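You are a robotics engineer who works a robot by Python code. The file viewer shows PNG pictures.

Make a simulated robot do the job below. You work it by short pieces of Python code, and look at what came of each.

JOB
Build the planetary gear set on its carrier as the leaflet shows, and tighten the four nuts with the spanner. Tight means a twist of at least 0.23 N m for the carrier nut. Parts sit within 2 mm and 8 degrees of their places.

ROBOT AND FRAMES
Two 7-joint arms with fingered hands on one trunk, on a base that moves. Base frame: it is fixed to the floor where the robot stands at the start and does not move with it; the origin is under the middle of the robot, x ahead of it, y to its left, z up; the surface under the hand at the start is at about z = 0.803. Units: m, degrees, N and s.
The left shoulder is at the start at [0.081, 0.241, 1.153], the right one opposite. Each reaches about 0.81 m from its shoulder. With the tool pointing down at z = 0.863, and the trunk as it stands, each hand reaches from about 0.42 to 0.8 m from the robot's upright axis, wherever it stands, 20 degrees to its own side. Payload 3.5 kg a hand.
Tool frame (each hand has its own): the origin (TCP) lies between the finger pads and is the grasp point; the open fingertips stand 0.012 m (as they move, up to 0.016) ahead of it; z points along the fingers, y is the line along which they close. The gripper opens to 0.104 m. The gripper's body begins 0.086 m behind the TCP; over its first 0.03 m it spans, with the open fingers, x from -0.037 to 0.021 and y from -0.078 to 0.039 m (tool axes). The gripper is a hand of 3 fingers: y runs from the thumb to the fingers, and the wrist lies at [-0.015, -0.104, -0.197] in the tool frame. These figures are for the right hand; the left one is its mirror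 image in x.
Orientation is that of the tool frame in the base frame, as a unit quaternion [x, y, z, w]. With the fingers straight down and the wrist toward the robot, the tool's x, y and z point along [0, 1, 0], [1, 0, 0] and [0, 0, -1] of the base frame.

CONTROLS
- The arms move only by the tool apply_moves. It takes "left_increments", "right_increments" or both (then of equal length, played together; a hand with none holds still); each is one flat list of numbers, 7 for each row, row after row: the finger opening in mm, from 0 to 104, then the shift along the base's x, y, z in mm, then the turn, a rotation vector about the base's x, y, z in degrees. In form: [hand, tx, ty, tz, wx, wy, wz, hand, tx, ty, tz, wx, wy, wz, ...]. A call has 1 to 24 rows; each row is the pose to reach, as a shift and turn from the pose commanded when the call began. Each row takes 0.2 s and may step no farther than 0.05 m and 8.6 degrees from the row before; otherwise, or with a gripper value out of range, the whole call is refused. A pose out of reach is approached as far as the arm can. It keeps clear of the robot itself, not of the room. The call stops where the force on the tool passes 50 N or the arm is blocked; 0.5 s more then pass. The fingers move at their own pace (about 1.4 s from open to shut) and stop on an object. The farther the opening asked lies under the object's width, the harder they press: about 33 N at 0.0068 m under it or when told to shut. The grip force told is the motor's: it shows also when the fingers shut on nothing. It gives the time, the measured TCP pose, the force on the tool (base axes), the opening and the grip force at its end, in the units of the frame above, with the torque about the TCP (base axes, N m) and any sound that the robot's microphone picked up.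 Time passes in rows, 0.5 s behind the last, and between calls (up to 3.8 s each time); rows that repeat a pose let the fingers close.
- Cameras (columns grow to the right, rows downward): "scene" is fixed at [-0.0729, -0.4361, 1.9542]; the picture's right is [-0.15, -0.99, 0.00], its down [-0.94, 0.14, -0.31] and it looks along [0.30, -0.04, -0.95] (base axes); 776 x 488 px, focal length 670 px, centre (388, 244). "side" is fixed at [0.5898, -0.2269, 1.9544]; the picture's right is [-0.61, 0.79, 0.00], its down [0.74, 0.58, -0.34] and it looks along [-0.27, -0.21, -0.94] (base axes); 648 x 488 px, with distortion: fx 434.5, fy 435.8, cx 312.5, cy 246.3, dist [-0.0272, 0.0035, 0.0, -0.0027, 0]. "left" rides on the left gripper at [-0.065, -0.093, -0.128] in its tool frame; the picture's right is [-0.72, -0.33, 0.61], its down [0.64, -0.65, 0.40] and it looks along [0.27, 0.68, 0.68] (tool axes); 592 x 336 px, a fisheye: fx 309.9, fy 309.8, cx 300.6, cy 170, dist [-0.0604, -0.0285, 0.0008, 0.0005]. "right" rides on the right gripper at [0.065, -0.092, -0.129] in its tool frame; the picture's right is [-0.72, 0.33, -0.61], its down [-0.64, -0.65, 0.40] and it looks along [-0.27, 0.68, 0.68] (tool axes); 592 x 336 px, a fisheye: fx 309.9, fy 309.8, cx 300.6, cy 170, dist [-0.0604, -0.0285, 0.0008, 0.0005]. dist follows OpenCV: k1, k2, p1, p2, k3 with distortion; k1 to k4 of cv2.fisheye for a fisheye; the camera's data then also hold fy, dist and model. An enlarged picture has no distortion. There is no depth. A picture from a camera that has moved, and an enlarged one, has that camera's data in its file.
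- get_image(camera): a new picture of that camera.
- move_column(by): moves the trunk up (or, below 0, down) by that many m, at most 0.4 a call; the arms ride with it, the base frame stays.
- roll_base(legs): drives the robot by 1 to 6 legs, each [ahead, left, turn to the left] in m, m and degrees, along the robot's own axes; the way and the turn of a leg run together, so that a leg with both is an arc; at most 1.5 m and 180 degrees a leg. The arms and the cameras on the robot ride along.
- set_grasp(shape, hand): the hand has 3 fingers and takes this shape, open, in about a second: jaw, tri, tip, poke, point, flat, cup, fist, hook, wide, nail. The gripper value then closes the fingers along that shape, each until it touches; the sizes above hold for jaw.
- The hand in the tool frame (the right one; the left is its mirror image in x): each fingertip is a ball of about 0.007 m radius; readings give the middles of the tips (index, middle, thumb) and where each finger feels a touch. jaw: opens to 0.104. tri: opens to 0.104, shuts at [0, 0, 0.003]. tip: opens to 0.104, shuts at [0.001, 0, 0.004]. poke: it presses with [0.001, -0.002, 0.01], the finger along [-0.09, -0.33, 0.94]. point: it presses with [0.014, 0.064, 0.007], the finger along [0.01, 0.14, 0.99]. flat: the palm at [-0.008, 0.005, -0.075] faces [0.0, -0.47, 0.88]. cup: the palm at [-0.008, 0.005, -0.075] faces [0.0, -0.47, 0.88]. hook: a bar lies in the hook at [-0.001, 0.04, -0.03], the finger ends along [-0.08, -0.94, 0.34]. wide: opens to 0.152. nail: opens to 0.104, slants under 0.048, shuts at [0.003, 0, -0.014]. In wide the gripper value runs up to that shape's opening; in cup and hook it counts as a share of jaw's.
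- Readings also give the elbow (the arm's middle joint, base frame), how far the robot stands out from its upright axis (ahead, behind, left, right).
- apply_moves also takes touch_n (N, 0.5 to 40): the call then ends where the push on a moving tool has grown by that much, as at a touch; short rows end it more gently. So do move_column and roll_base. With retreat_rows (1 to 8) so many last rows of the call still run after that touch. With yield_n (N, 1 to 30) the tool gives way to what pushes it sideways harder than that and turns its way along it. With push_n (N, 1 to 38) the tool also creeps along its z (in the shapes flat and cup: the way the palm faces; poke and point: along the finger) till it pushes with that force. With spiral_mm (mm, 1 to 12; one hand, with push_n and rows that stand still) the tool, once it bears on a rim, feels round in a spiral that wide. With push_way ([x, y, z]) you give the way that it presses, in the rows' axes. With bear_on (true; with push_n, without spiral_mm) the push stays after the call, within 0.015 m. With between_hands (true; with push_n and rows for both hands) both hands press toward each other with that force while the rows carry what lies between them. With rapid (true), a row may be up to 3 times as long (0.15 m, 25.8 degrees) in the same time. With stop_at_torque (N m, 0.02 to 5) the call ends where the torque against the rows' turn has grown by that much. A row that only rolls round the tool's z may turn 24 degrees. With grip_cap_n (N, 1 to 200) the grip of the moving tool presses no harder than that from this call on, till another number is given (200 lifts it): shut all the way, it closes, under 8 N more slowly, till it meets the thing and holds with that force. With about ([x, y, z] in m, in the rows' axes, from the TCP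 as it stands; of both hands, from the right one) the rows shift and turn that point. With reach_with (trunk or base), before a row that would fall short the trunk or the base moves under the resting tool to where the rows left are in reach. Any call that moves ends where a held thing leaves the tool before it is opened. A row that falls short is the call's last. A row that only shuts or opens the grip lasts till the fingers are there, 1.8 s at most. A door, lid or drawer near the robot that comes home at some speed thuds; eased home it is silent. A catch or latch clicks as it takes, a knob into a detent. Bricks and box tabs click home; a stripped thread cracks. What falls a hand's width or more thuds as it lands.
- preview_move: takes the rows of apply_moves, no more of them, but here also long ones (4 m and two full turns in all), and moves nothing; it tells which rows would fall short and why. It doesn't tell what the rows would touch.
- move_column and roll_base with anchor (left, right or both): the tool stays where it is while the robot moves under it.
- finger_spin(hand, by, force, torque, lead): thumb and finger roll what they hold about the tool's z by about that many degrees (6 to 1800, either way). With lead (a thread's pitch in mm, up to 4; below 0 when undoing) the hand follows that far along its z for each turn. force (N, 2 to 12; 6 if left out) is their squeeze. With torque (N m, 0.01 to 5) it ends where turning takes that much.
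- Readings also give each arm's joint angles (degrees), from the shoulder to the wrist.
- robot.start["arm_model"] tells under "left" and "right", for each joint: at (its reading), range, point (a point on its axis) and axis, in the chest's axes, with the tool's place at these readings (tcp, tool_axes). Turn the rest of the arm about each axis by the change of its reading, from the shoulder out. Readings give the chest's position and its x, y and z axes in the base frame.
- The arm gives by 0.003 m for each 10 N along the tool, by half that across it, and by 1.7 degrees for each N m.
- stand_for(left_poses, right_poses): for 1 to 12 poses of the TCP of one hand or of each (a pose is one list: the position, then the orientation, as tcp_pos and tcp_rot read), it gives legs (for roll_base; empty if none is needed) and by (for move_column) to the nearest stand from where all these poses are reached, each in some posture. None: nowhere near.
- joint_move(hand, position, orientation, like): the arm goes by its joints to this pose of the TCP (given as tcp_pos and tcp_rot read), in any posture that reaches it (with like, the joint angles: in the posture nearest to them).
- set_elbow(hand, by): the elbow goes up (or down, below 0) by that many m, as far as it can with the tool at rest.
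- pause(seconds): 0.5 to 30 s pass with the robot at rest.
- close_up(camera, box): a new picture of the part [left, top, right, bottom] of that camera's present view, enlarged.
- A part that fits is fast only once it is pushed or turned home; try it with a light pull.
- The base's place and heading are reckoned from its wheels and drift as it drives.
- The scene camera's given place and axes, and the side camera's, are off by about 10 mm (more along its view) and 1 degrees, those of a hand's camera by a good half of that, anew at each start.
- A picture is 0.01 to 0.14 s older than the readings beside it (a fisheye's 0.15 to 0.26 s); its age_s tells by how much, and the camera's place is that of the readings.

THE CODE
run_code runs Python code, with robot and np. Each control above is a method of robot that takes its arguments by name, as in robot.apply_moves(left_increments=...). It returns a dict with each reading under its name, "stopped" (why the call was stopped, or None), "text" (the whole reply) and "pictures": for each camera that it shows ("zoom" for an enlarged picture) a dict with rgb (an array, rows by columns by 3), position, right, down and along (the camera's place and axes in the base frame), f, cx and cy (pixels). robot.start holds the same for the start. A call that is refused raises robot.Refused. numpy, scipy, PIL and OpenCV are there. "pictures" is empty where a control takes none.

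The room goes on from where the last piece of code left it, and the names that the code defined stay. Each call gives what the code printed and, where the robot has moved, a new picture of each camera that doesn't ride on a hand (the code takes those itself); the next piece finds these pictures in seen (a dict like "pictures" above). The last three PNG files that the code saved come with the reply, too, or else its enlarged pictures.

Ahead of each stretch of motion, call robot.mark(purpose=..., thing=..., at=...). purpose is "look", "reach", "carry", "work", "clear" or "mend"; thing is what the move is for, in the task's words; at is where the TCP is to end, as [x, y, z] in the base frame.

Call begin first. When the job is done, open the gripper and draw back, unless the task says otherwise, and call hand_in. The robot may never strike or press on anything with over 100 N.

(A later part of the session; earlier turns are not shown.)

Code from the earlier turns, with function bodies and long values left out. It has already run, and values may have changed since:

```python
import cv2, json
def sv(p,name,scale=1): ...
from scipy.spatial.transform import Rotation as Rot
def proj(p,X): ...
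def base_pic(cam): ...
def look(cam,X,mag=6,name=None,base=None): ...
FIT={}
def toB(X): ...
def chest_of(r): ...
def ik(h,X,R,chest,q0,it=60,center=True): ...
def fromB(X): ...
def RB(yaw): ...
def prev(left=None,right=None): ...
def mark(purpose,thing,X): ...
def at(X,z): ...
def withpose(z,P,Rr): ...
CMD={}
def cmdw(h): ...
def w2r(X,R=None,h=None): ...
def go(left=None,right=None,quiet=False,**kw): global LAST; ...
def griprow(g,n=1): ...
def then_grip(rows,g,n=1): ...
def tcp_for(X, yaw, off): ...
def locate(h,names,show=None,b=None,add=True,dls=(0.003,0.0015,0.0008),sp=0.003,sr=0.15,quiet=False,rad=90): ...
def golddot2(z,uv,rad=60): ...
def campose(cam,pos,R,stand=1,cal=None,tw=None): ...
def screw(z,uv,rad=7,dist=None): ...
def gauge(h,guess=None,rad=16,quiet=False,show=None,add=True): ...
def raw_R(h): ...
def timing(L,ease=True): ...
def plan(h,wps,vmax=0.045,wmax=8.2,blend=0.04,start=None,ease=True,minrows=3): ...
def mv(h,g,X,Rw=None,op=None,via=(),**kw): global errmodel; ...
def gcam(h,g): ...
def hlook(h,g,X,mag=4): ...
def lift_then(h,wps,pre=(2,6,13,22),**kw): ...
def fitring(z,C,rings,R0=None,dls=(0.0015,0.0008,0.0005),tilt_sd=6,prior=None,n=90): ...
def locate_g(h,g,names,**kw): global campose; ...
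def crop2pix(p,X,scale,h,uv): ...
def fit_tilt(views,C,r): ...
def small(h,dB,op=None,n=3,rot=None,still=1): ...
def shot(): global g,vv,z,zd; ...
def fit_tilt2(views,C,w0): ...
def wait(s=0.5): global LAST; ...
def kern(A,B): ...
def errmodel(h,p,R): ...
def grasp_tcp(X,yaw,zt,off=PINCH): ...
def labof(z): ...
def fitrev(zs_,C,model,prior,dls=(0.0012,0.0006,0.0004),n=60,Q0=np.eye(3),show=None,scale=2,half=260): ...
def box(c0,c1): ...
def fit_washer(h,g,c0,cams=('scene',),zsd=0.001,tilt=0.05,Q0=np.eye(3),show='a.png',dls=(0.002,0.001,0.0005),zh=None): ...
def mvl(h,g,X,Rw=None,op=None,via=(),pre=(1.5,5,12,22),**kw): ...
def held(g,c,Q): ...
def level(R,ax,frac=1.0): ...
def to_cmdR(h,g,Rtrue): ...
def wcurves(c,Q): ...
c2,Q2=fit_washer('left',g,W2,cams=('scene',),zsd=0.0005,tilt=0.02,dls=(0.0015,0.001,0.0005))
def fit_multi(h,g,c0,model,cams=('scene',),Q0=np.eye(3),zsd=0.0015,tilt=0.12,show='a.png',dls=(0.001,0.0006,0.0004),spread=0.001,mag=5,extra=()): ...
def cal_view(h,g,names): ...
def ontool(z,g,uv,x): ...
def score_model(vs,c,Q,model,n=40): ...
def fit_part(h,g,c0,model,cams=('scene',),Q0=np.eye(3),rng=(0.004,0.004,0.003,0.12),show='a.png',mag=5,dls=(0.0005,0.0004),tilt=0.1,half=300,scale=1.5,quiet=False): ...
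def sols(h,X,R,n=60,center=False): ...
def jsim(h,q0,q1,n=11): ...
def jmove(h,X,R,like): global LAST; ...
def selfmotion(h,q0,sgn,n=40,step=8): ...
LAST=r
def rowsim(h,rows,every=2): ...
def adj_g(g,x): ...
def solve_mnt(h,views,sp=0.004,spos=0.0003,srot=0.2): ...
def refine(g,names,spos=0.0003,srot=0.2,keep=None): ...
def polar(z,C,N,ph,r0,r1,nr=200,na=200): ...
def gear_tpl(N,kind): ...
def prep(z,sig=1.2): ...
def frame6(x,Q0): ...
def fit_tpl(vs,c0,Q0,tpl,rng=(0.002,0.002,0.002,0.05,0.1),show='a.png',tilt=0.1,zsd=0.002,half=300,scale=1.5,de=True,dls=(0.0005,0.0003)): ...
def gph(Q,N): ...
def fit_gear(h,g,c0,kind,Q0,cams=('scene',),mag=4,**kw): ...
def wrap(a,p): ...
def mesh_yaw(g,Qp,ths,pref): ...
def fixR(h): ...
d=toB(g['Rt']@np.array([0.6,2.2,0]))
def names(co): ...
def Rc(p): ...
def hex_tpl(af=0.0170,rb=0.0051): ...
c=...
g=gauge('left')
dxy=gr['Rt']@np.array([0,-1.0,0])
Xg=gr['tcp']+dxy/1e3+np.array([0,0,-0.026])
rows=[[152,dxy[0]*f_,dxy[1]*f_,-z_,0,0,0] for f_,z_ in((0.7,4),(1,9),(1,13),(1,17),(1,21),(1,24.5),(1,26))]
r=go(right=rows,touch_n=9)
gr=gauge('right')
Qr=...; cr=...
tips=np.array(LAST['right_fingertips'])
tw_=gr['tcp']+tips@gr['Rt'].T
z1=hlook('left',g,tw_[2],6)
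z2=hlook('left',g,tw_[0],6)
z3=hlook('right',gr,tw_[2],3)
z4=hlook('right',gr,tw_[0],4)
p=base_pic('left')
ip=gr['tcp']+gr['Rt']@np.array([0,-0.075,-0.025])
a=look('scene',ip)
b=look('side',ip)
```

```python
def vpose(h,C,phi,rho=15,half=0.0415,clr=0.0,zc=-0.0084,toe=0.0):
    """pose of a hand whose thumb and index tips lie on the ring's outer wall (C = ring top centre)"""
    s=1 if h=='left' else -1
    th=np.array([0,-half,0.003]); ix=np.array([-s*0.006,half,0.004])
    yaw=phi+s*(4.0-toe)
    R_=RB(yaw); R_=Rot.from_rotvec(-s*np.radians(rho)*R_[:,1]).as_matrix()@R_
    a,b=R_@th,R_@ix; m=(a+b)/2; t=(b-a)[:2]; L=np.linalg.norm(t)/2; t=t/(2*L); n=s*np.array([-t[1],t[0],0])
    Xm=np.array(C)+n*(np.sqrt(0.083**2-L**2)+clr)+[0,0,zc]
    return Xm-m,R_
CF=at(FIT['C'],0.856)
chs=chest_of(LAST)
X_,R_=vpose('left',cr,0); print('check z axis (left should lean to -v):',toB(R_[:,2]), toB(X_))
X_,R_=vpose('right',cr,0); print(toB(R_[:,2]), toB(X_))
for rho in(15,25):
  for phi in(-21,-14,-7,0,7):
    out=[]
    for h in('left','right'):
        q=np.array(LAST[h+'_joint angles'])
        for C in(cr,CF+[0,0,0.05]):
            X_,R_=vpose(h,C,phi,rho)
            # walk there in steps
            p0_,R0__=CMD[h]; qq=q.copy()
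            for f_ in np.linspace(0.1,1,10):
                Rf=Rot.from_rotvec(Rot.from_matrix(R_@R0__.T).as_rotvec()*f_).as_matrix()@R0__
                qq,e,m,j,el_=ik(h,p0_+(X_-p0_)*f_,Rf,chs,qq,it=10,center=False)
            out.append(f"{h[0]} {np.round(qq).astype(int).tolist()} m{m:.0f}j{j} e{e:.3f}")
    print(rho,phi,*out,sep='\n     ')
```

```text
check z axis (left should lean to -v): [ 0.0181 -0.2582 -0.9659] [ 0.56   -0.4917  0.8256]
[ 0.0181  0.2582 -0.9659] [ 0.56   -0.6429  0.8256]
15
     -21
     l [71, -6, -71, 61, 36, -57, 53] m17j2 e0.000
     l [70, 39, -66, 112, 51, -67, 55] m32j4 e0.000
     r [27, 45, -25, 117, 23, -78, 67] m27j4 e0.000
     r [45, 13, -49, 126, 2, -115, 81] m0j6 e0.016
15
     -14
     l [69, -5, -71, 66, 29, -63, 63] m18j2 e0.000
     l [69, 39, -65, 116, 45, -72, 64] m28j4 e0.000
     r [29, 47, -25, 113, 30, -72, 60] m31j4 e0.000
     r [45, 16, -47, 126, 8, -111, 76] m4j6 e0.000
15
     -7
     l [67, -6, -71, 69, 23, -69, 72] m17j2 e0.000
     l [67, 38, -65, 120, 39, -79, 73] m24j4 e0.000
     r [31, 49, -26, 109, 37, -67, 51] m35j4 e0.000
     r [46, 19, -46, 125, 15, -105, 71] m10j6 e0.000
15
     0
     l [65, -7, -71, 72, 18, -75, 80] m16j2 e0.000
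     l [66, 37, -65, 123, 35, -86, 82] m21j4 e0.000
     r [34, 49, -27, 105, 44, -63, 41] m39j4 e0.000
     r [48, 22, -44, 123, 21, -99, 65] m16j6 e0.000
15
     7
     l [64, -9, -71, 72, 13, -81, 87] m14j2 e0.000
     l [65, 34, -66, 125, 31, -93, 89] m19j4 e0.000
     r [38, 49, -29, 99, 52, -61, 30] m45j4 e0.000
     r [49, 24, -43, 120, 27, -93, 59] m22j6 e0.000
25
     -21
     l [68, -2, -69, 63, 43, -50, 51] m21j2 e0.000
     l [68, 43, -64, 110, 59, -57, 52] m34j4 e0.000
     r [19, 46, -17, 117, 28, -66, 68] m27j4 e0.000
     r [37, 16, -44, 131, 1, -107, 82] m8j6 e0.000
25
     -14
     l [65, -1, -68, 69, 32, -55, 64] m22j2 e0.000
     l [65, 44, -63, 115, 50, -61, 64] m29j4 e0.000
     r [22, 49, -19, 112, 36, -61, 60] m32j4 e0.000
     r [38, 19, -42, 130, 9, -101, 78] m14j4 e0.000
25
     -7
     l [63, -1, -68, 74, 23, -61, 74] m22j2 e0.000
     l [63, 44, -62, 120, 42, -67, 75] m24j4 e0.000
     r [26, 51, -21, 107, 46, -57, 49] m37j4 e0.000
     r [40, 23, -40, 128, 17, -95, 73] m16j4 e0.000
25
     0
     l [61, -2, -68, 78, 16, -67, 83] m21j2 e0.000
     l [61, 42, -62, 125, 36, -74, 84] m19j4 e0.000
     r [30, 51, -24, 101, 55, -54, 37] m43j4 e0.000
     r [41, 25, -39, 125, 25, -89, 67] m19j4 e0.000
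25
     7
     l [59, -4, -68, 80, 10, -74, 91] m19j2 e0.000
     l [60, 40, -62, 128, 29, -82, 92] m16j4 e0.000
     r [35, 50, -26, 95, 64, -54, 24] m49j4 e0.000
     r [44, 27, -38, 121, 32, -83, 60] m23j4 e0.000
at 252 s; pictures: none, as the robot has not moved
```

```python
RHO=18; HALF=0.0435; OPV=72
XL,RL=vpose('left',cr,0,RHO,HALF,clr=0.005); XR,RR=vpose('right',cr,0,RHO,HALF,clr=0.005)
up_=np.array([0,0,0.026])
mark('reach','ring gear',XR+up_)
rl=mv('left',g,XL+up_,RL,OPV,via=[(at(g['tcp']+(XL-g['tcp'])*0.12,0.912),-44,60,0.04),(at(XL+fromB([0,0.02,0]),0.912),RL,OPV,0.035)],vmax=0.045)
rr=mv('right',gr,XR+up_,RR,OPV,via=[(at(gr['tcp'],0.85),None,152,0.012),(at(gr['tcp']*0.7+XR*0.3,0.872),35,110,0.03)],vmax=0.03,wmax=7.5)
print(len(rl),len(rr)); print(np.round(rl,0)); print(np.round(rr,0))
rowsim('right',rr); rowsim('left',rl,3); prev(left=rl,right=rr)
```

```text
13 12
[[  55.   -2.  -13.   13.    0.   -0.    2.]
 [  59.   -5.  -42.   37.   -0.    0.    5.]
 [  61.   -9.  -82.   46.   -2.    1.   11.]
 [  63.  -14. -124.   46.   -3.    3.   18.]
 [  65.  -18. -165.   46.   -5.    5.   24.]
 [  66.  -23. -207.   46.   -7.    6.   30.]
 [  68.  -27. -248.   46.   -9.    8.   36.]
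 [  69.  -32. -290.   46.  -11.   10.   43.]
 [  71.  -36. -331.   46.  -12.   11.   49.]
 [  72.  -41. -366.   25.  -14.   13.   53.]
 [  72.  -44. -375.    0.  -14.   13.   53.]
 [  72.  -46. -378.  -12.  -14.   13.   53.]
 [  72.  -46. -379.  -15.  -14.   13.   53.]]
[[152.  -0.  -0.  13.   0.   0.   0.]
 [145.  -1.  -4.  37.   0.  -0.  -3.]
 [130.  -4. -12.  46.   0.  -0. -11.]
 [117.  -7. -21.  50.   2.  -0. -18.]
 [107. -10. -30.  51.   4.  -0. -25.]
 [ 99. -13. -39.  49.   6.  -0. -32.]
 [ 92. -16. -48.  47.   9.   0. -38.]
 [ 85. -19. -57.  43.  13.   1. -45.]
 [ 79. -22. -66.  39.  16.   1. -52.]
 [ 74. -24. -72.  37.  18.   1. -56.]
 [ 72. -25. -74.  36.  19.   1. -58.]
 [ 72. -25. -75.  36.  19.   1. -58.]]
   [ 52  42 -42  93  70 -68 -23] [ 0.27 -0.79  0.99] 0.0
   [ 53  45 -40 100  65 -70  -8] [ 0.26 -0.8   1.  ] 0.0
   [ 49  48 -37 104  59 -68   8] [ 0.25 -0.81  1.  ] 0.0
   [ 44  50 -33 105  55 -66  22] [ 0.23 -0.82  1.  ] 0.0
   [ 39  51 -29 106  51 -65  35] [ 0.21 -0.83  0.99] 0.0
   [ 36  52 -27 107  49 -64  42] [ 0.2  -0.83  0.99] 0.0
   [ 36  52 -27 107  49 -64  42] [ 0.2  -0.83  0.99] 0.0
   [ 68  66 -66 116  78 -53  -2] [0.21 0.15 1.08] 0.0
   [ 74  47 -67 118  58 -66  36] [0.28 0.09 1.06] 0.0
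   [ 74  23 -69 107  41 -77  65] [ 0.34 -0.02  1.04] 0.0
   [ 74   0 -72  84  28 -80  84] [ 0.36 -0.14  1.03] 0.0
   [ 71  -3 -75  78  24 -75  85] [ 0.35 -0.16  1.01] 0.0
13 rows: every row is in reach
left fingertips at the last pose, as now bent (base frame): [[0.392, -0.66, 0.852], [0.398, -0.645, 0.847], [0.329, -0.635, 0.852]]
right fingertips at the last pose, as now bent (base frame): [[0.387, -0.824, 0.87], [0.381, -0.838, 0.863], [0.232, -0.761, 0.867]]
at 252 s; pictures: scene, side
```

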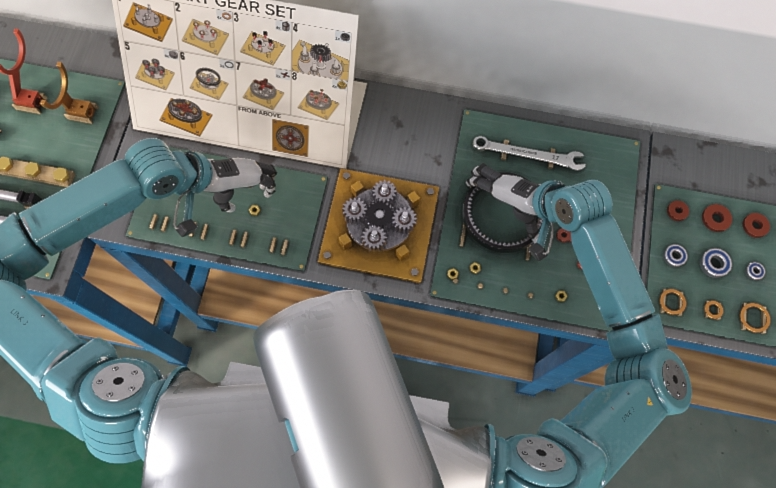

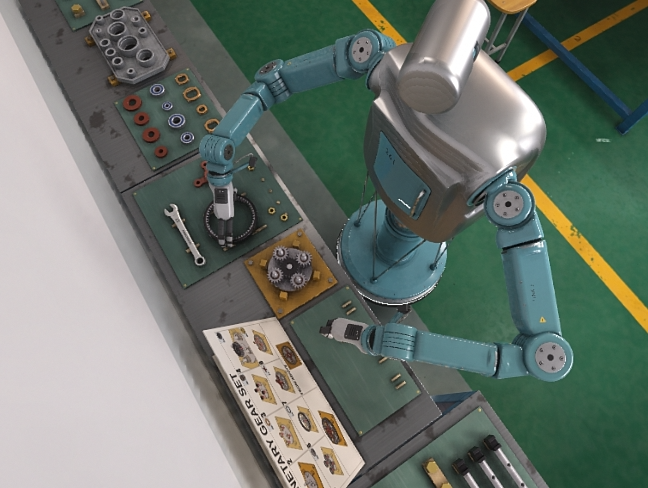

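```python
r=go(left=rl,right=rr)
for h in('left','right'): print(h,np.round(np.array(r[h+'_fingertips'])*1e3,1).tolist())
g=gauge('left'); gr=gauge('right')
sv(np.vstack([base_pic('left')['rgb'],base_pic('right')['rgb']]),'b.png',2)
sv(look('scene',cr+[0,0,0.06],2.2),'a.png',1.5)
```

```text
read-cmd [-1.3  0.8  0.2]
  read-cmd [ 0.3  0.3 -2. ]
left t=255.4 B=[ 558.9 -487.6  850.3] yaw=4.1 tilt=[-18.   -1.3] F=[-0.4  0.2 -0.2] T=[0.02 0.03 0.  ] open=69.9 gf=0.0 q=[73.9, -1.6, -79.3, 78.4, 27.6, -73.2, 89.1]
right t=255.4 B=[ 560.4 -646.1  849.3] yaw=-3.9 tilt=[17.9 -1.9] F=[-0.6 -0.  -0.3] T=[-0.02  0.02  0.05] open=74.6 gf=0.1 q=[35.0, 50.9, -25.3, 106.6, 48.2, -63.8, 41.5]
  > left joints allow a turn about the tool's z of: [60.0, -50.0]
  > right joints allow a turn about the tool's z of: [160.0, -130.0]
left [[-5.4, 42.7, 3.5], [11.1, 42.7, 3.9], [0.2, -43.0, 3.1]]
right [[6.7, 42.9, 4.2], [-10.5, 42.6, 3.4], [-0.5, -44.1, 3.0]]
 gauge {'scene': 2, 'side': 4} rms px 0.17 TRUE [ 558.62 -488.82  849.2 ] yaw 3.97 | -read [-0.2 -5.2 -4.6] -fk [-0.3 -4.5 -3.4] -cmd [-1.5 -4.4 -4.5]
 gauge {'scene': 2, 'side': 2} rms px 0.13 TRUE [ 560.08 -644.67  849.49] yaw -3.92 | -read [-0.  -4.2 -3.5] -fk [-1.1 -5.1 -3.2] -cmd [ 0.3 -4.  -5.5]
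at 255 s; pictures: scene, side, b.png, a.png
```

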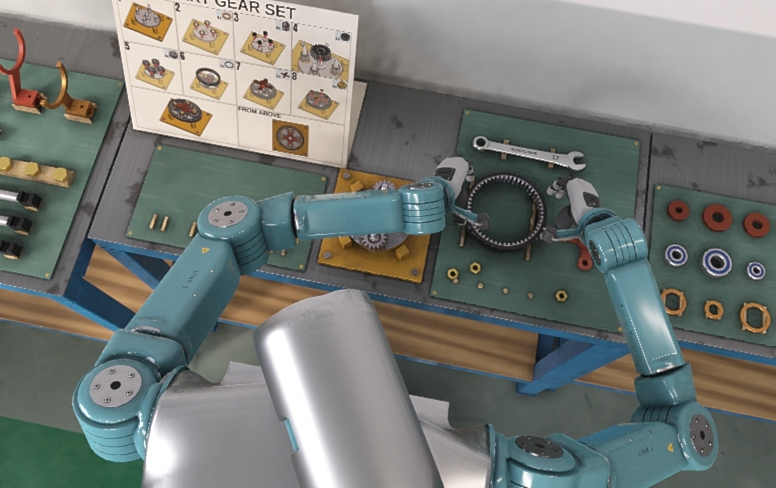

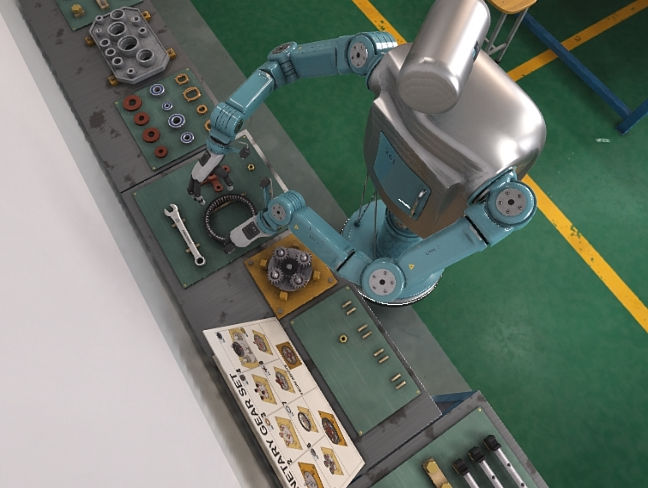

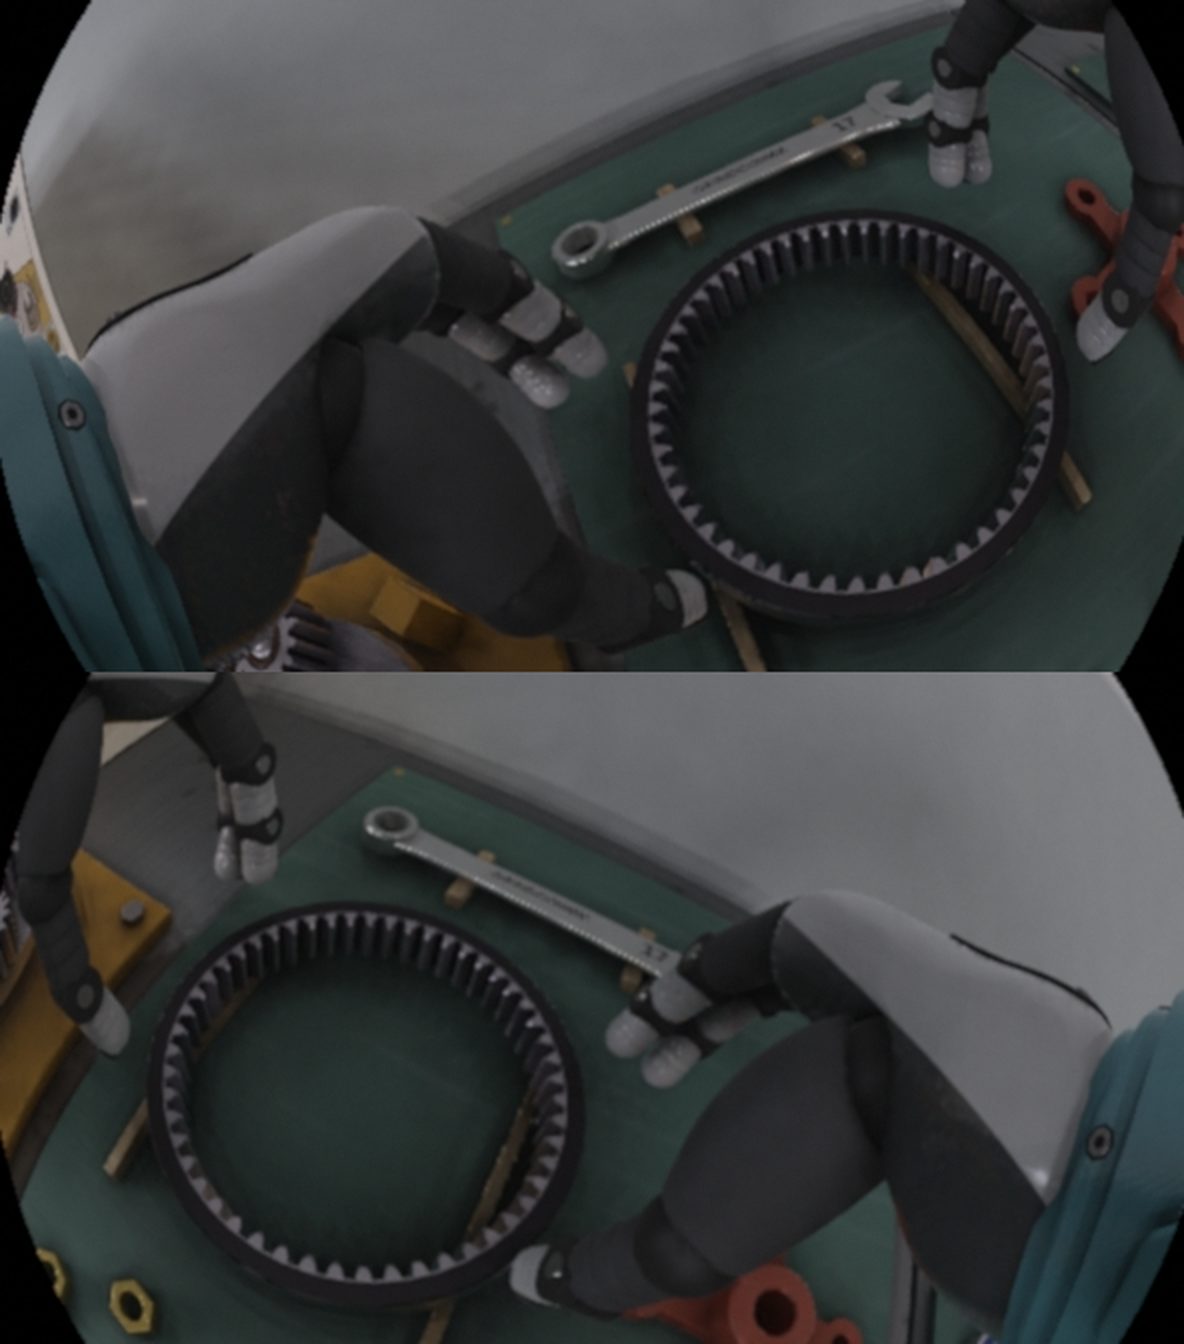

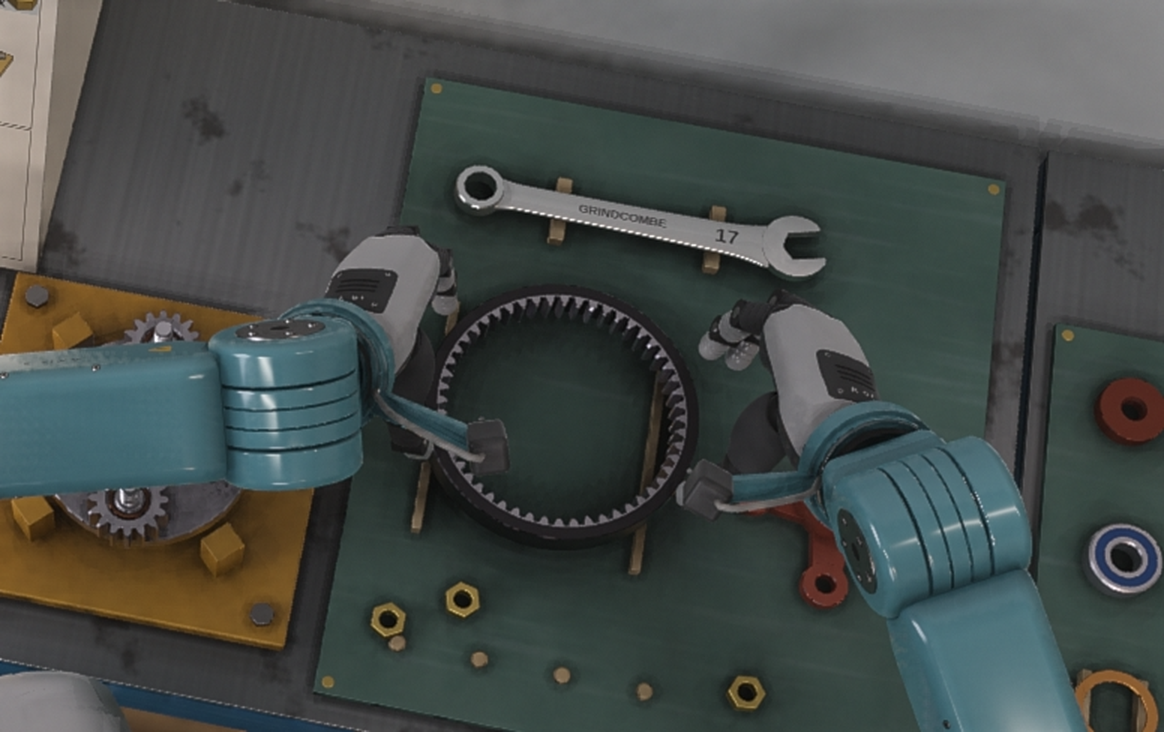

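```python
def tipinfo(h,g_,C,d=np.zeros(3)):
    t=g_['tcp']+d+np.array(LAST[h+'_fingertips'])@g_['Rt'].T
    e=np.array([toB(a-C) for a in t]); return np.round(np.hypot(e[:,0],e[:,1])*1e3,1),np.round(np.degrees(np.arctan2(e[:,1],e[:,0])),0),np.round(e[:,2]*1e3,1)
XL,RL=vpose('left',cr,0,RHO,HALF,clr=0.002); XR,RR=vpose('right',cr,0,RHO,HALF,clr=0.002)
dl=XL-g['tcp']; dr=XR-gr['tcp']
print(np.round(toB(dl)*1e3,1),np.round(toB(dr)*1e3,1)); print(tipinfo('left',g,cr,dl),tipinfo('right',gr,cr,dr))
mark('reach','ring gear',XR)
def dn(d,op): 
    d=d*1e3; return np.array([[op,d[0]*a,d[1]*a,d[2]*b,0,0,0] for a,b in((0,0.3),(0.3,0.7),(0.8,0.95),(1,1),(1,1))])
r=go(left=dn(dl,OPV),right=dn(dr,OPV))
g=gauge('left'); gr=gauge('right')
print(tipinfo('left',g,cr),tipinfo('right',gr,cr))
sv(np.vstack([base_pic('left')['rgb'],base_pic('right')['rgb']]),'b.png',2)
```

```text
[  1.1  -1.9 -23.8] [ -0.4   0.8 -24.1]
(array([84.8, 98.1, 84.6]), array([ 60.,  65., 121.]), array([ -7.7, -13.2,  -9. ])) (array([83.7, 97.7, 85.5]), array([ -59.,  -65., -121.]), array([ -7.6, -12.1,  -9.4]))
  read-cmd [-0.6  1.8  1.3]
  read-cmd [ 1.5  1.3 -1.9]
left t=256.5 B=[ 560.7 -488.7  827.6] yaw=3.9 tilt=[-18.1  -1.2] F=[ 0.4 -0.3 -0.2] T=[ 0.   -0.01 -0.01] open=69.9 gf=0.1 q=[74.5, -1.8, -83.7, 75.7, 28.3, -69.1, 91.7]
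right t=256.5 B=[ 561.  -644.   825.4] yaw=-3.6 tilt=[17.9 -2. ] F=[-0.4 -0.4 -0.9] T=[ 0.02 -0.02 -0.03] open=74.6 gf=0.0 q=[32.7, 49.9, -26.1, 104.7, 46.4, -60.4, 40.6]
  > left joints allow a turn about the tool's z of: [50.0, -50.0]
  > right joints allow a turn about the tool's z of: [160.0, -120.0]
 gauge {'scene': 2, 'side': 4} rms px 0.11 TRUE [ 560.36 -489.45  827.08] yaw 3.89 | -read [-0.3 -4.9 -4.1] -fk [-0.1 -4.3 -3.4] -cmd [-0.9 -3.1 -2.8]
 gauge {'scene': 2, 'side': 3} rms px 0.14 TRUE [ 559.5  -644.08  825.03] yaw -3.79 | -read [-1.4 -5.5 -4. ] -fk [-0.6 -4.9 -2.5] -cmd [ 0.1 -4.2 -5.9]
(array([86.2, 99.5, 85.5]), array([ 60.,  65., 120.]), array([ -6. , -11.5,  -7.3])) (array([83.7, 97.7, 85.9]), array([ -59.,  -65., -121.]), array([ -7.9, -12.5,  -9.8]))
at 257 s; pictures: scene, side, b.png
```

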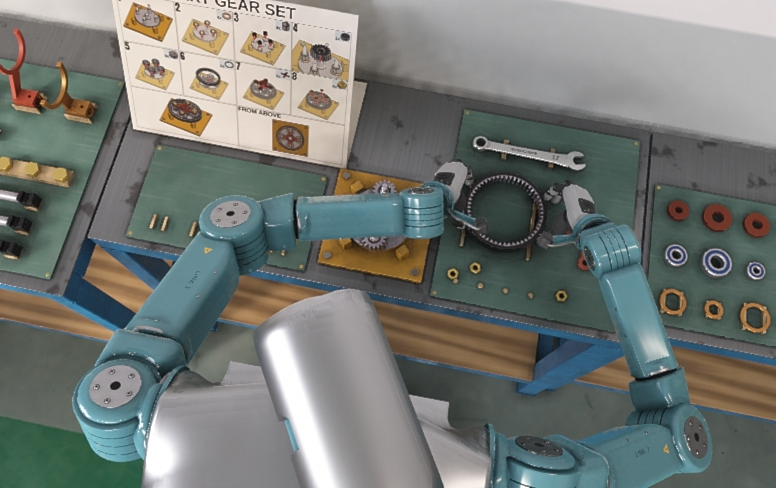

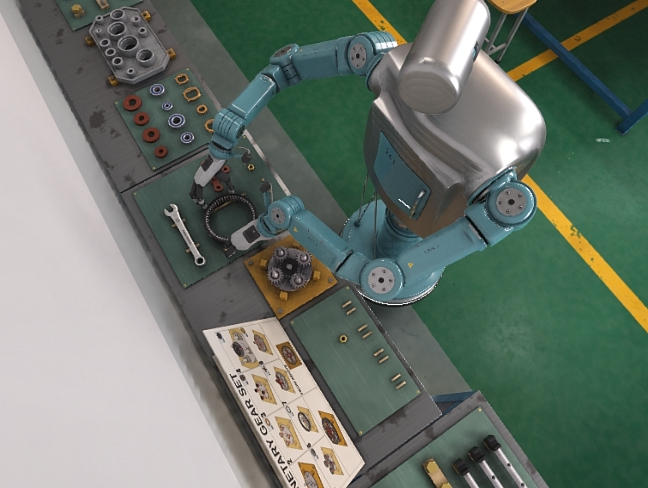

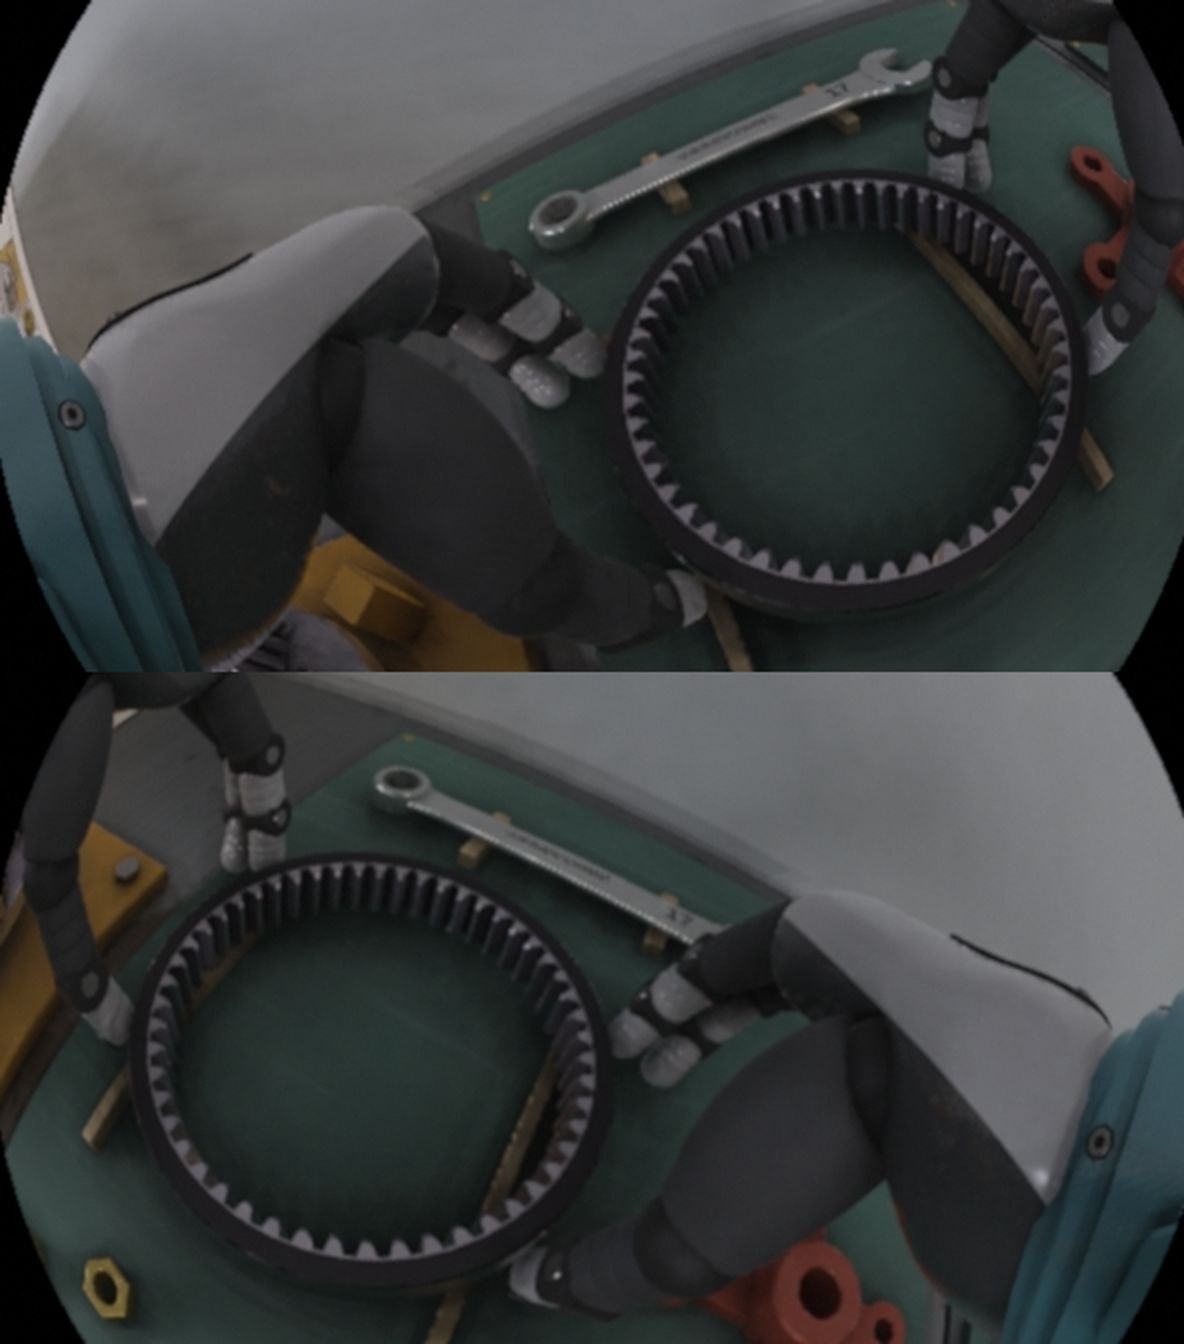

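```python
mark('reach','ring gear',XR)
rl=np.array([[OPV,*fromB([0,-1,-2.0]),0,0,0]]*6); rr=np.array([[OPV,*fromB([-0.5,0,0]),0,0,0]]*6)
r=go(left=rl,right=rr,between_hands=True,push_n=16,grip_cap_n=200)
print(r['text'])
g=gauge('left'); gr=gauge('right')
cr,Qr=fit_gear('right',gr,cr,'ring',Qr,cams=('scene','side'),mag=1.5,rng=(0.003,0.003,0.002,0.01,0.02),half=380,scale=1,show=None)
print(tipinfo('left',g,cr),tipinfo('right',gr,cr))
sv(np.vstack([base_pic('left')['rgb'],base_pic('right')['rgb']]),'b.png',2)
```

```text
(resync)
  read-cmd [ 1.5 -8.5 -0.7]
  (resync)
  read-cmd [ 1.5 10.5 -1.5]
left t=258.3 B=[ 562.6 -500.1  823.5] yaw=4.4 tilt=[-17.3  -1.3] F=[-0.8 14.8  0.9] T=[0.08 0.01 0.03] open=69.1 gf=3.6 q=[74.3, -4.8, -83.6, 71.7, 27.7, -69.0, 91.3]
right t=258.3 B=[ 560.2 -634.8  825.9] yaw=-4.6 tilt=[17.4 -2.1] F=[  0.8 -13.1   0.8] T=[-0.05  0.02 -0.19] open=67.8 gf=1.3 q=[33.3, 48.3, -26.8, 105.9, 43.3, -62.5, 43.2]
  > left_touch: [[-0.0061, 0.0455, 0.0098], -, [0.0054, -0.0369, 0.0043]]
  > right_touch: [[0.0061, 0.0458, 0.008], -, [-0.0009, -0.0395, 0.0039]]
  > left joints allow a turn about the tool's z of: [50.0, -40.0]
  > right joints allow a turn about the tool's z of: [170.0, -130.0]
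clock: 258.3
left_tcp_pos: [0.3617, -0.657, 0.8272]
left_tcp_rot: [0.786, 0.599, -0.12, 0.091]
left_wrist_force: [4.3, 14.2, 0.9]
left_mean force: [2.26, 10.77, 0.81]
left_ft_torque: [0.08, -0.02, 0.03]
left_opening: 0.0691
left_finger_force: 3.6
left_shape: jaw
left_fingertips: [[-0.003, 0.0434, 0.0036], [0.0109, 0.038, 0.0041], [0.0089, -0.0394, 0.0026]]
left_touch: [[-0.0061, 0.0455, 0.0098], -, [0.0054, -0.0369, 0.0043]]
left_joint angles: [74.3, -4.8, -83.6, 71.7, 27.7, -69.0, 91.3]
left_elbow: [0.2759, -0.2783, 1.029]
right_tcp_pos: [0.3143, -0.7819, 0.8294]
right_tcp_rot: [0.83, 0.536, 0.131, -0.077]
right_wrist_force: [-3.7, -12.6, 0.8]
right_mean force: [-3.27, -10.4, 0.18]
right_ft_torque: [-0.04, 0.04, -0.19]
right_opening: 0.0678
right_finger_force: 1.3
right_shape: wide
right_fingertips: [[0.0029, 0.0421, 0.0037], [-0.01, 0.0371, 0.0042], [-0.0066, -0.041, 0.0028]]
right_touch: [[0.0061, 0.0458, 0.008], -, [-0.0009, -0.0395, 0.0039]]
right_joint angles: [33.3, 48.3, -26.8, 105.9, 43.3, -62.5, 43.2]
right_elbow: [-0.0885, -0.8375, 0.9686]
left joints allow a turn about the tool's z of: [50.0, -40.0]
right joints allow a turn about the tool's z of: [170.0, -130.0]
trunk travel left (down, up): [-0.249, 0.505]
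robot x, y, heading: [-0.124, -0.3383, -18.8]
stands out: [0.626, 0.24, 0.298, 0.535]
chest position: [-0.0605, -0.3626, 1.1548]
chest axes: [[0.9327, -0.3173, -0.1717], [0.322, 0.9467, -0.0001], [0.1626, -0.0552, 0.9852]]
 gauge {'scene': 2, 'side': 4} rms px 0.15 TRUE [ 562.56 -500.15  824.06] yaw 4.39 | -read [-0.1 -4.3 -3.1] -fk [-0.4 -4.2 -3.2] -cmd [-0.3 -4.3 -3.1]
 gauge {'scene': 2, 'side': 3} rms px 0.29 TRUE [ 559.64 -633.77  825.56] yaw -4.63 | -read [-0.7 -4.4 -3.8] -fk [-0.8 -5.1 -2.9] -cmd [-0.8 -4.8 -3.4]
 ring B [ 563.17 -566.28  831.65] axis [ 0.001 -0.001] phase -1.41 off [66.28 -1.85 14.41] ax [0.299 0.014] ([396, 397, 338], 0.131)
(array([78.4, 86.3, 81.6]), array([ 57.,  65., 120.]), array([-10.2, -14.8, -12.7])) (array([77.4, 85.3, 82.8]), array([ -60.,  -67., -123.]), array([ -8.2, -12.6, -11.3]))
at 258 s; pictures: scene, side, b.png
```

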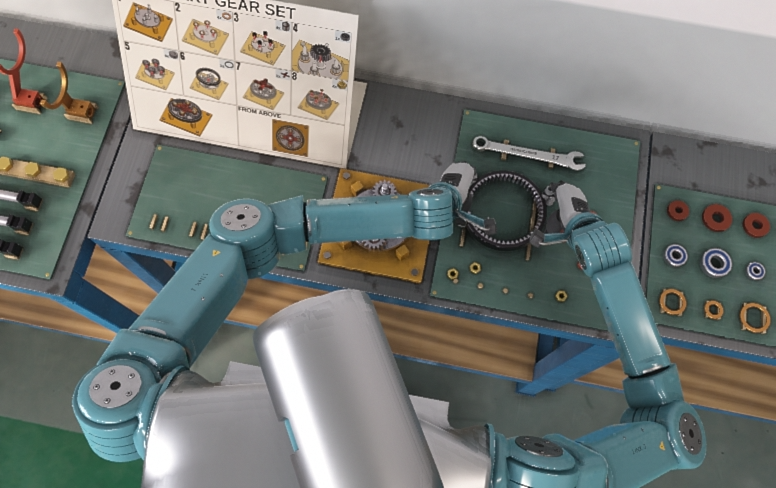

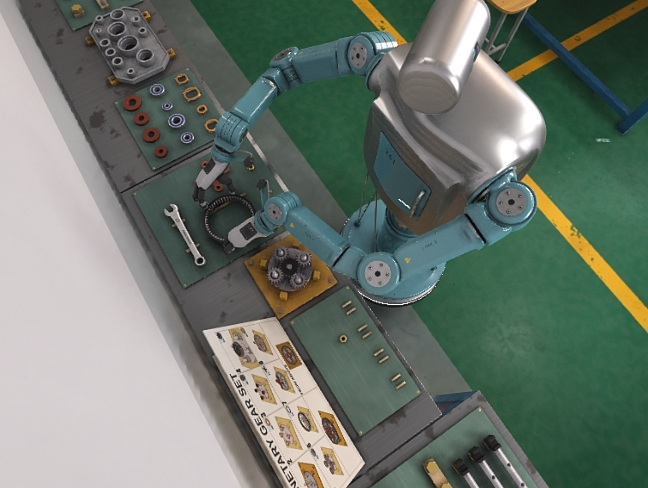

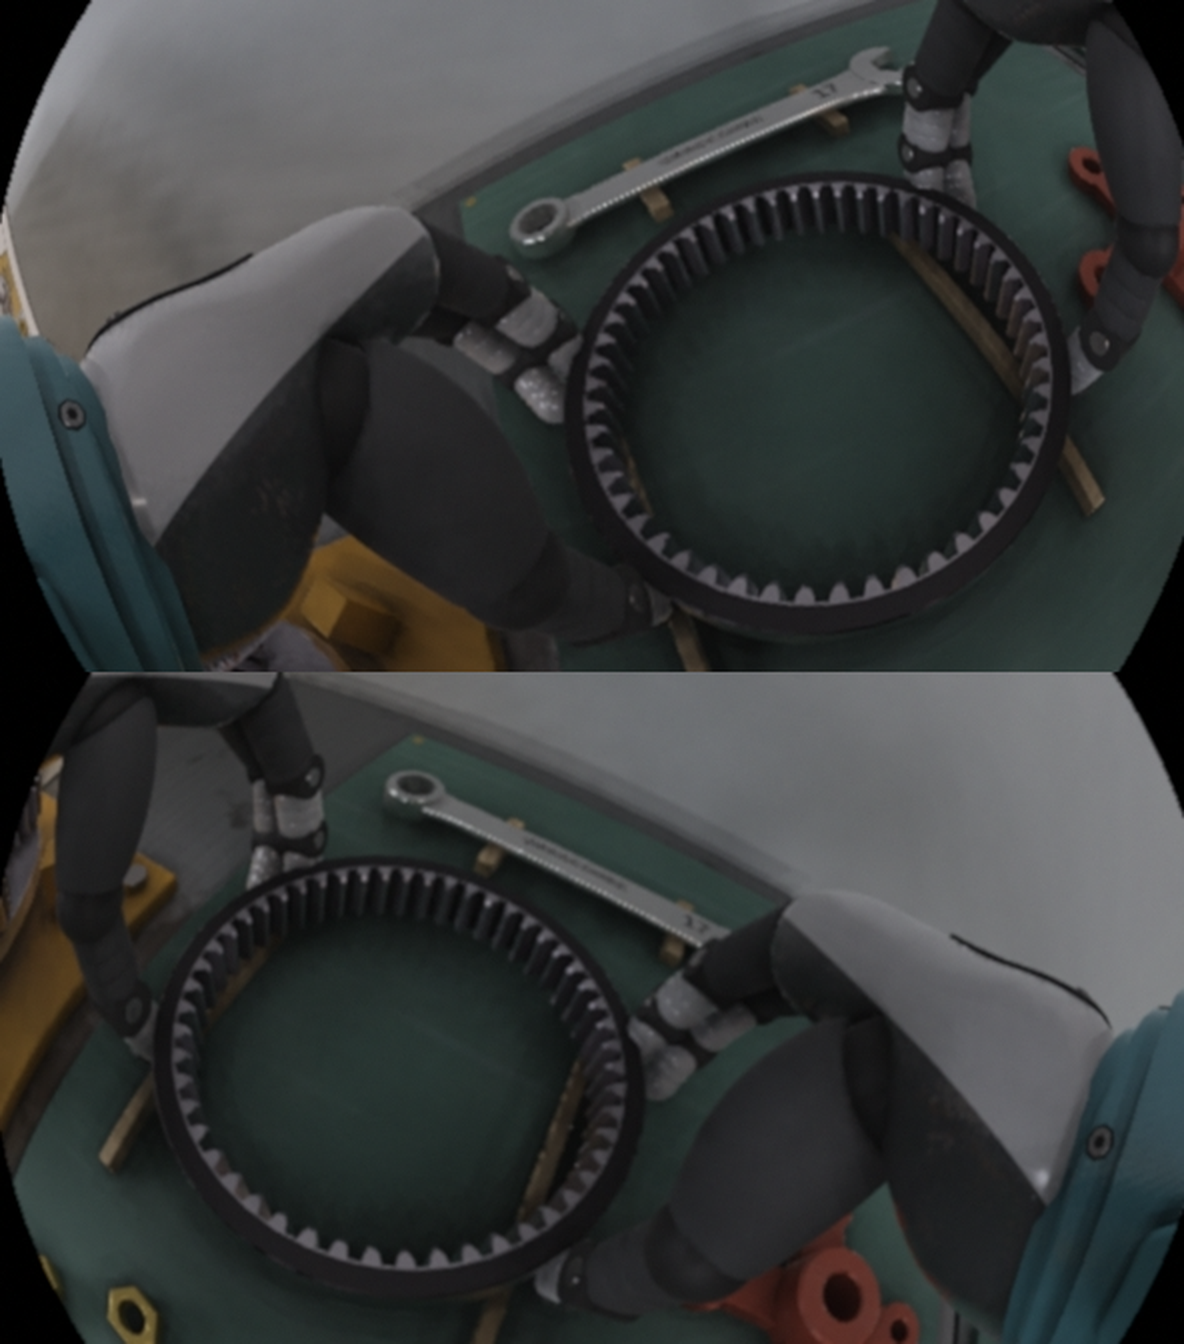

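```python
mark('carry','ring gear',gr['tcp']+[0,0,0.01])
rows=np.array([[OPV,0,0,z_,0,0,0] for z_ in(0.5,2,4.5,7.5,9.5,10,10)])
ab=(cr-gr['tcp']+[0,0,-0.01]).tolist()
r=go(left=rows,right=rows,between_hands=True,push_n=18,about=ab)
g=gauge('left'); gr=gauge('right')
cr,Qr=fit_gear('right',gr,cr+[0,0,0.009],'ring',Qr,cams=('scene','side'),mag=1.5,rng=(0.003,0.003,0.004,0.04,0.02),half=380,scale=1,show='a.png')
def touchinfo(h,g_,C):
    out=[]
    for t in LAST.get(h+'_touch',[]) if not isinstance(LAST.get(h+'_touch'),str) else [eval(s) for s in __import__('re').findall(r'\[[-0-9., e]+\]',LAST[h+'_touch'])]:
        if t is None or len(t)!=3: continue
        e=toB(g_['tcp']+g_['Rt']@np.array(t,float)-C)*1e3; out.append((round(np.hypot(e[0],e[1]),1),round(np.degrees(np.arctan2(e[1],e[0]))),round(e[2],1)))
    return [tuple(float(x_) for x_ in o) for o in out]
print(touchinfo('left',g,cr),touchinfo('right',gr,cr))
sv(np.vstack([base_pic('left')['rgb'],base_pic('right')['rgb']]),'b.png',2)
```

```text
(resync)
  read-cmd [ 1.  -3.1 -2.1]
  (resync)
  read-cmd [ 0.2  3.2 -1.1]
left t=260.2 B=[ 563.7 -503.3  831.5] yaw=5.0 tilt=[-17.1  -1.2] F=[-0.5 17.1 -2.5] T=[0.05 0.02 0.25] open=72.2 gf=4.7 q=[74.9, -5.8, -82.9, 71.2, 28.1, -70.4, 91.3]
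right t=260.2 B=[ 560.4 -631.1  834.3] yaw=-5.2 tilt=[17.1 -1.9] F=[  0.2 -17.2  -3.7] T=[-0.13  0.05 -0.43] open=71.7 gf=0.8 q=[34.3, 47.9, -26.8, 106.9, 42.8, -64.7, 44.4]
  > left_touch: [[-0.0041, 0.0473, 0.0045], -, [0.0043, -0.0431, 0.0034]]
  > right_touch: [[0.0038, 0.0484, 0.0069], -, [-0.0005, -0.042, 0.0037]]
  > left joints allow a turn about the tool's z of: [50.0, -40.0]
  > right joints allow a turn about the tool's z of: [150.0, -140.0]
 gauge {'scene': 2, 'side': 4} rms px 0.12 TRUE [ 563.08 -504.49  831.4 ] yaw 5.0 | -read [-0.8 -5.5 -3.7] -fk [-0.2 -4.5 -3.2] -cmd [-0.5 -5.  -3.5]
 gauge {'scene': 2, 'side': 3} rms px 0.12 TRUE [ 560.17 -630.49  832.7 ] yaw -5.19 | -read [-0.5 -4.7 -5.1] -fk [-0.7 -5.3 -3.3] -cmd [-0.6 -5.  -4.2]
 ring B [ 566.3  -566.56  833.26] axis [-0.022 -0.001] phase -1.46 off [61.52  0.33 18.47] ax [ 0.293 -0.016] ([322, 318, 262], 0.152)
[(75.4, 54.0, -5.2), (77.0, 127.0, -6.2)] [(75.8, -56.0, -5.7), (76.4, -129.0, -4.5)]
at 260 s; pictures: scene, side, b.png
```

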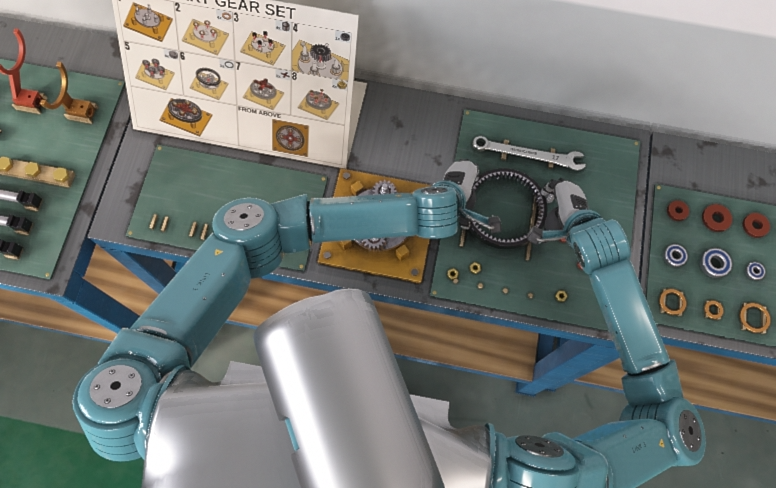

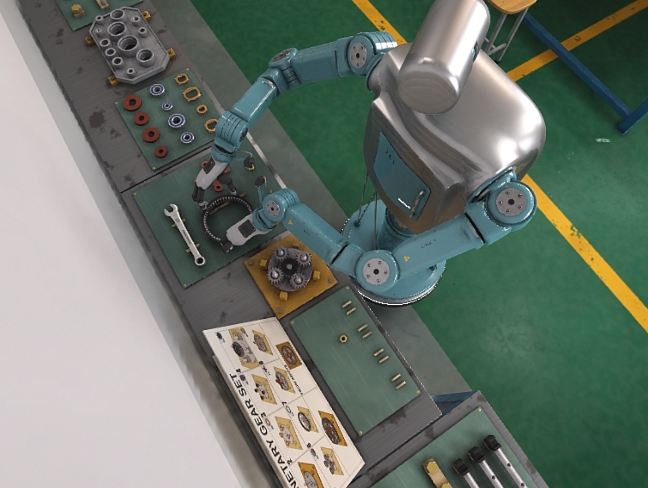

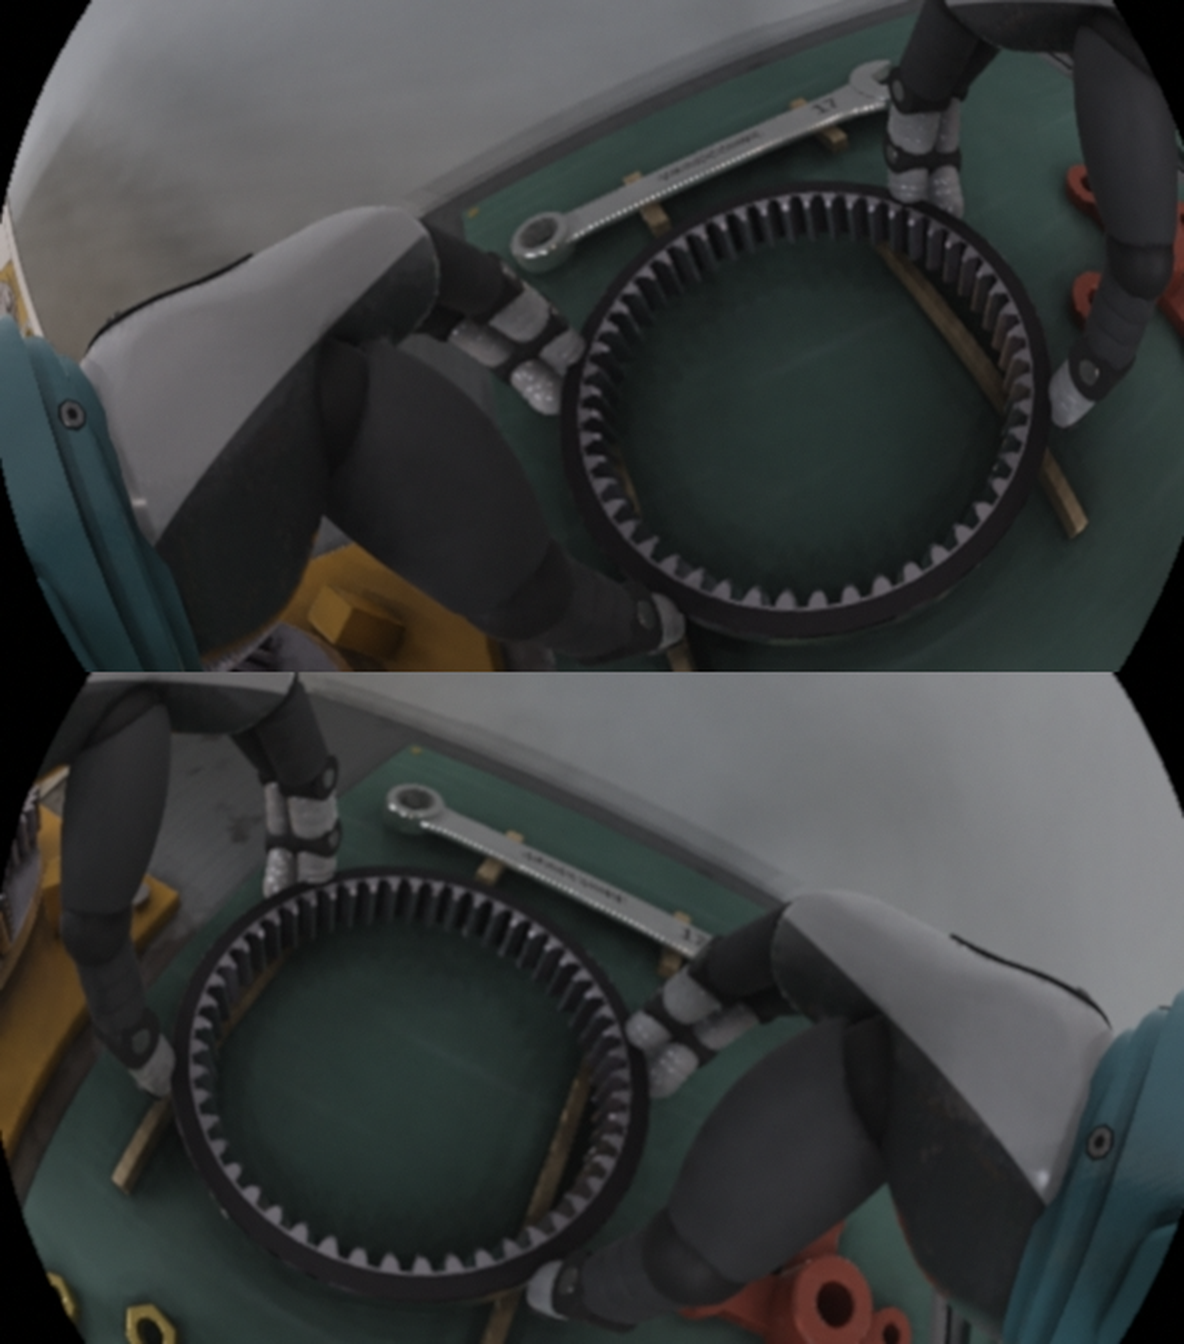

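```python
print(LAST['left_mean force'],LAST['right_mean force'])
r=robot.pause(seconds=1.5); LAST=r
print(r['text'])
c2,Q2=fit_gear('right',gr,cr,'ring',Qr,cams=('scene','side'),mag=1.5,rng=(0.002,0.002,0.002,0.02,0.02),half=380,scale=1,show=None)
print(touchinfo('left',g,c2),touchinfo('right',gr,c2))
a=hlook('left',g,cr+fromB([0.045,-0.062,-0.005]),5); b=hlook('right',gr,cr+fromB([0.045,0.062,-0.005]),5)
c=hlook('left',g,cr+fromB([-0.047,-0.062,-0.005]),4); d=hlook('right',gr,cr+fromB([-0.047,0.062,-0.005]),4)
sv(np.vstack([np.hstack([b['rgb'],a['rgb']]),np.hstack([d['rgb'],c['rgb']])]),'a.png',1.2)
```

```text
Traceback (most recent call last):
  File "code203", line 1, in <module>
    print(LAST['left_mean force'],LAST['right_mean force'])
          ~~~~^^^^^^^^^^^^^^^^^^^
KeyError: 'left_mean force'
at 260 s; pictures: none, as the robot has not moved
```

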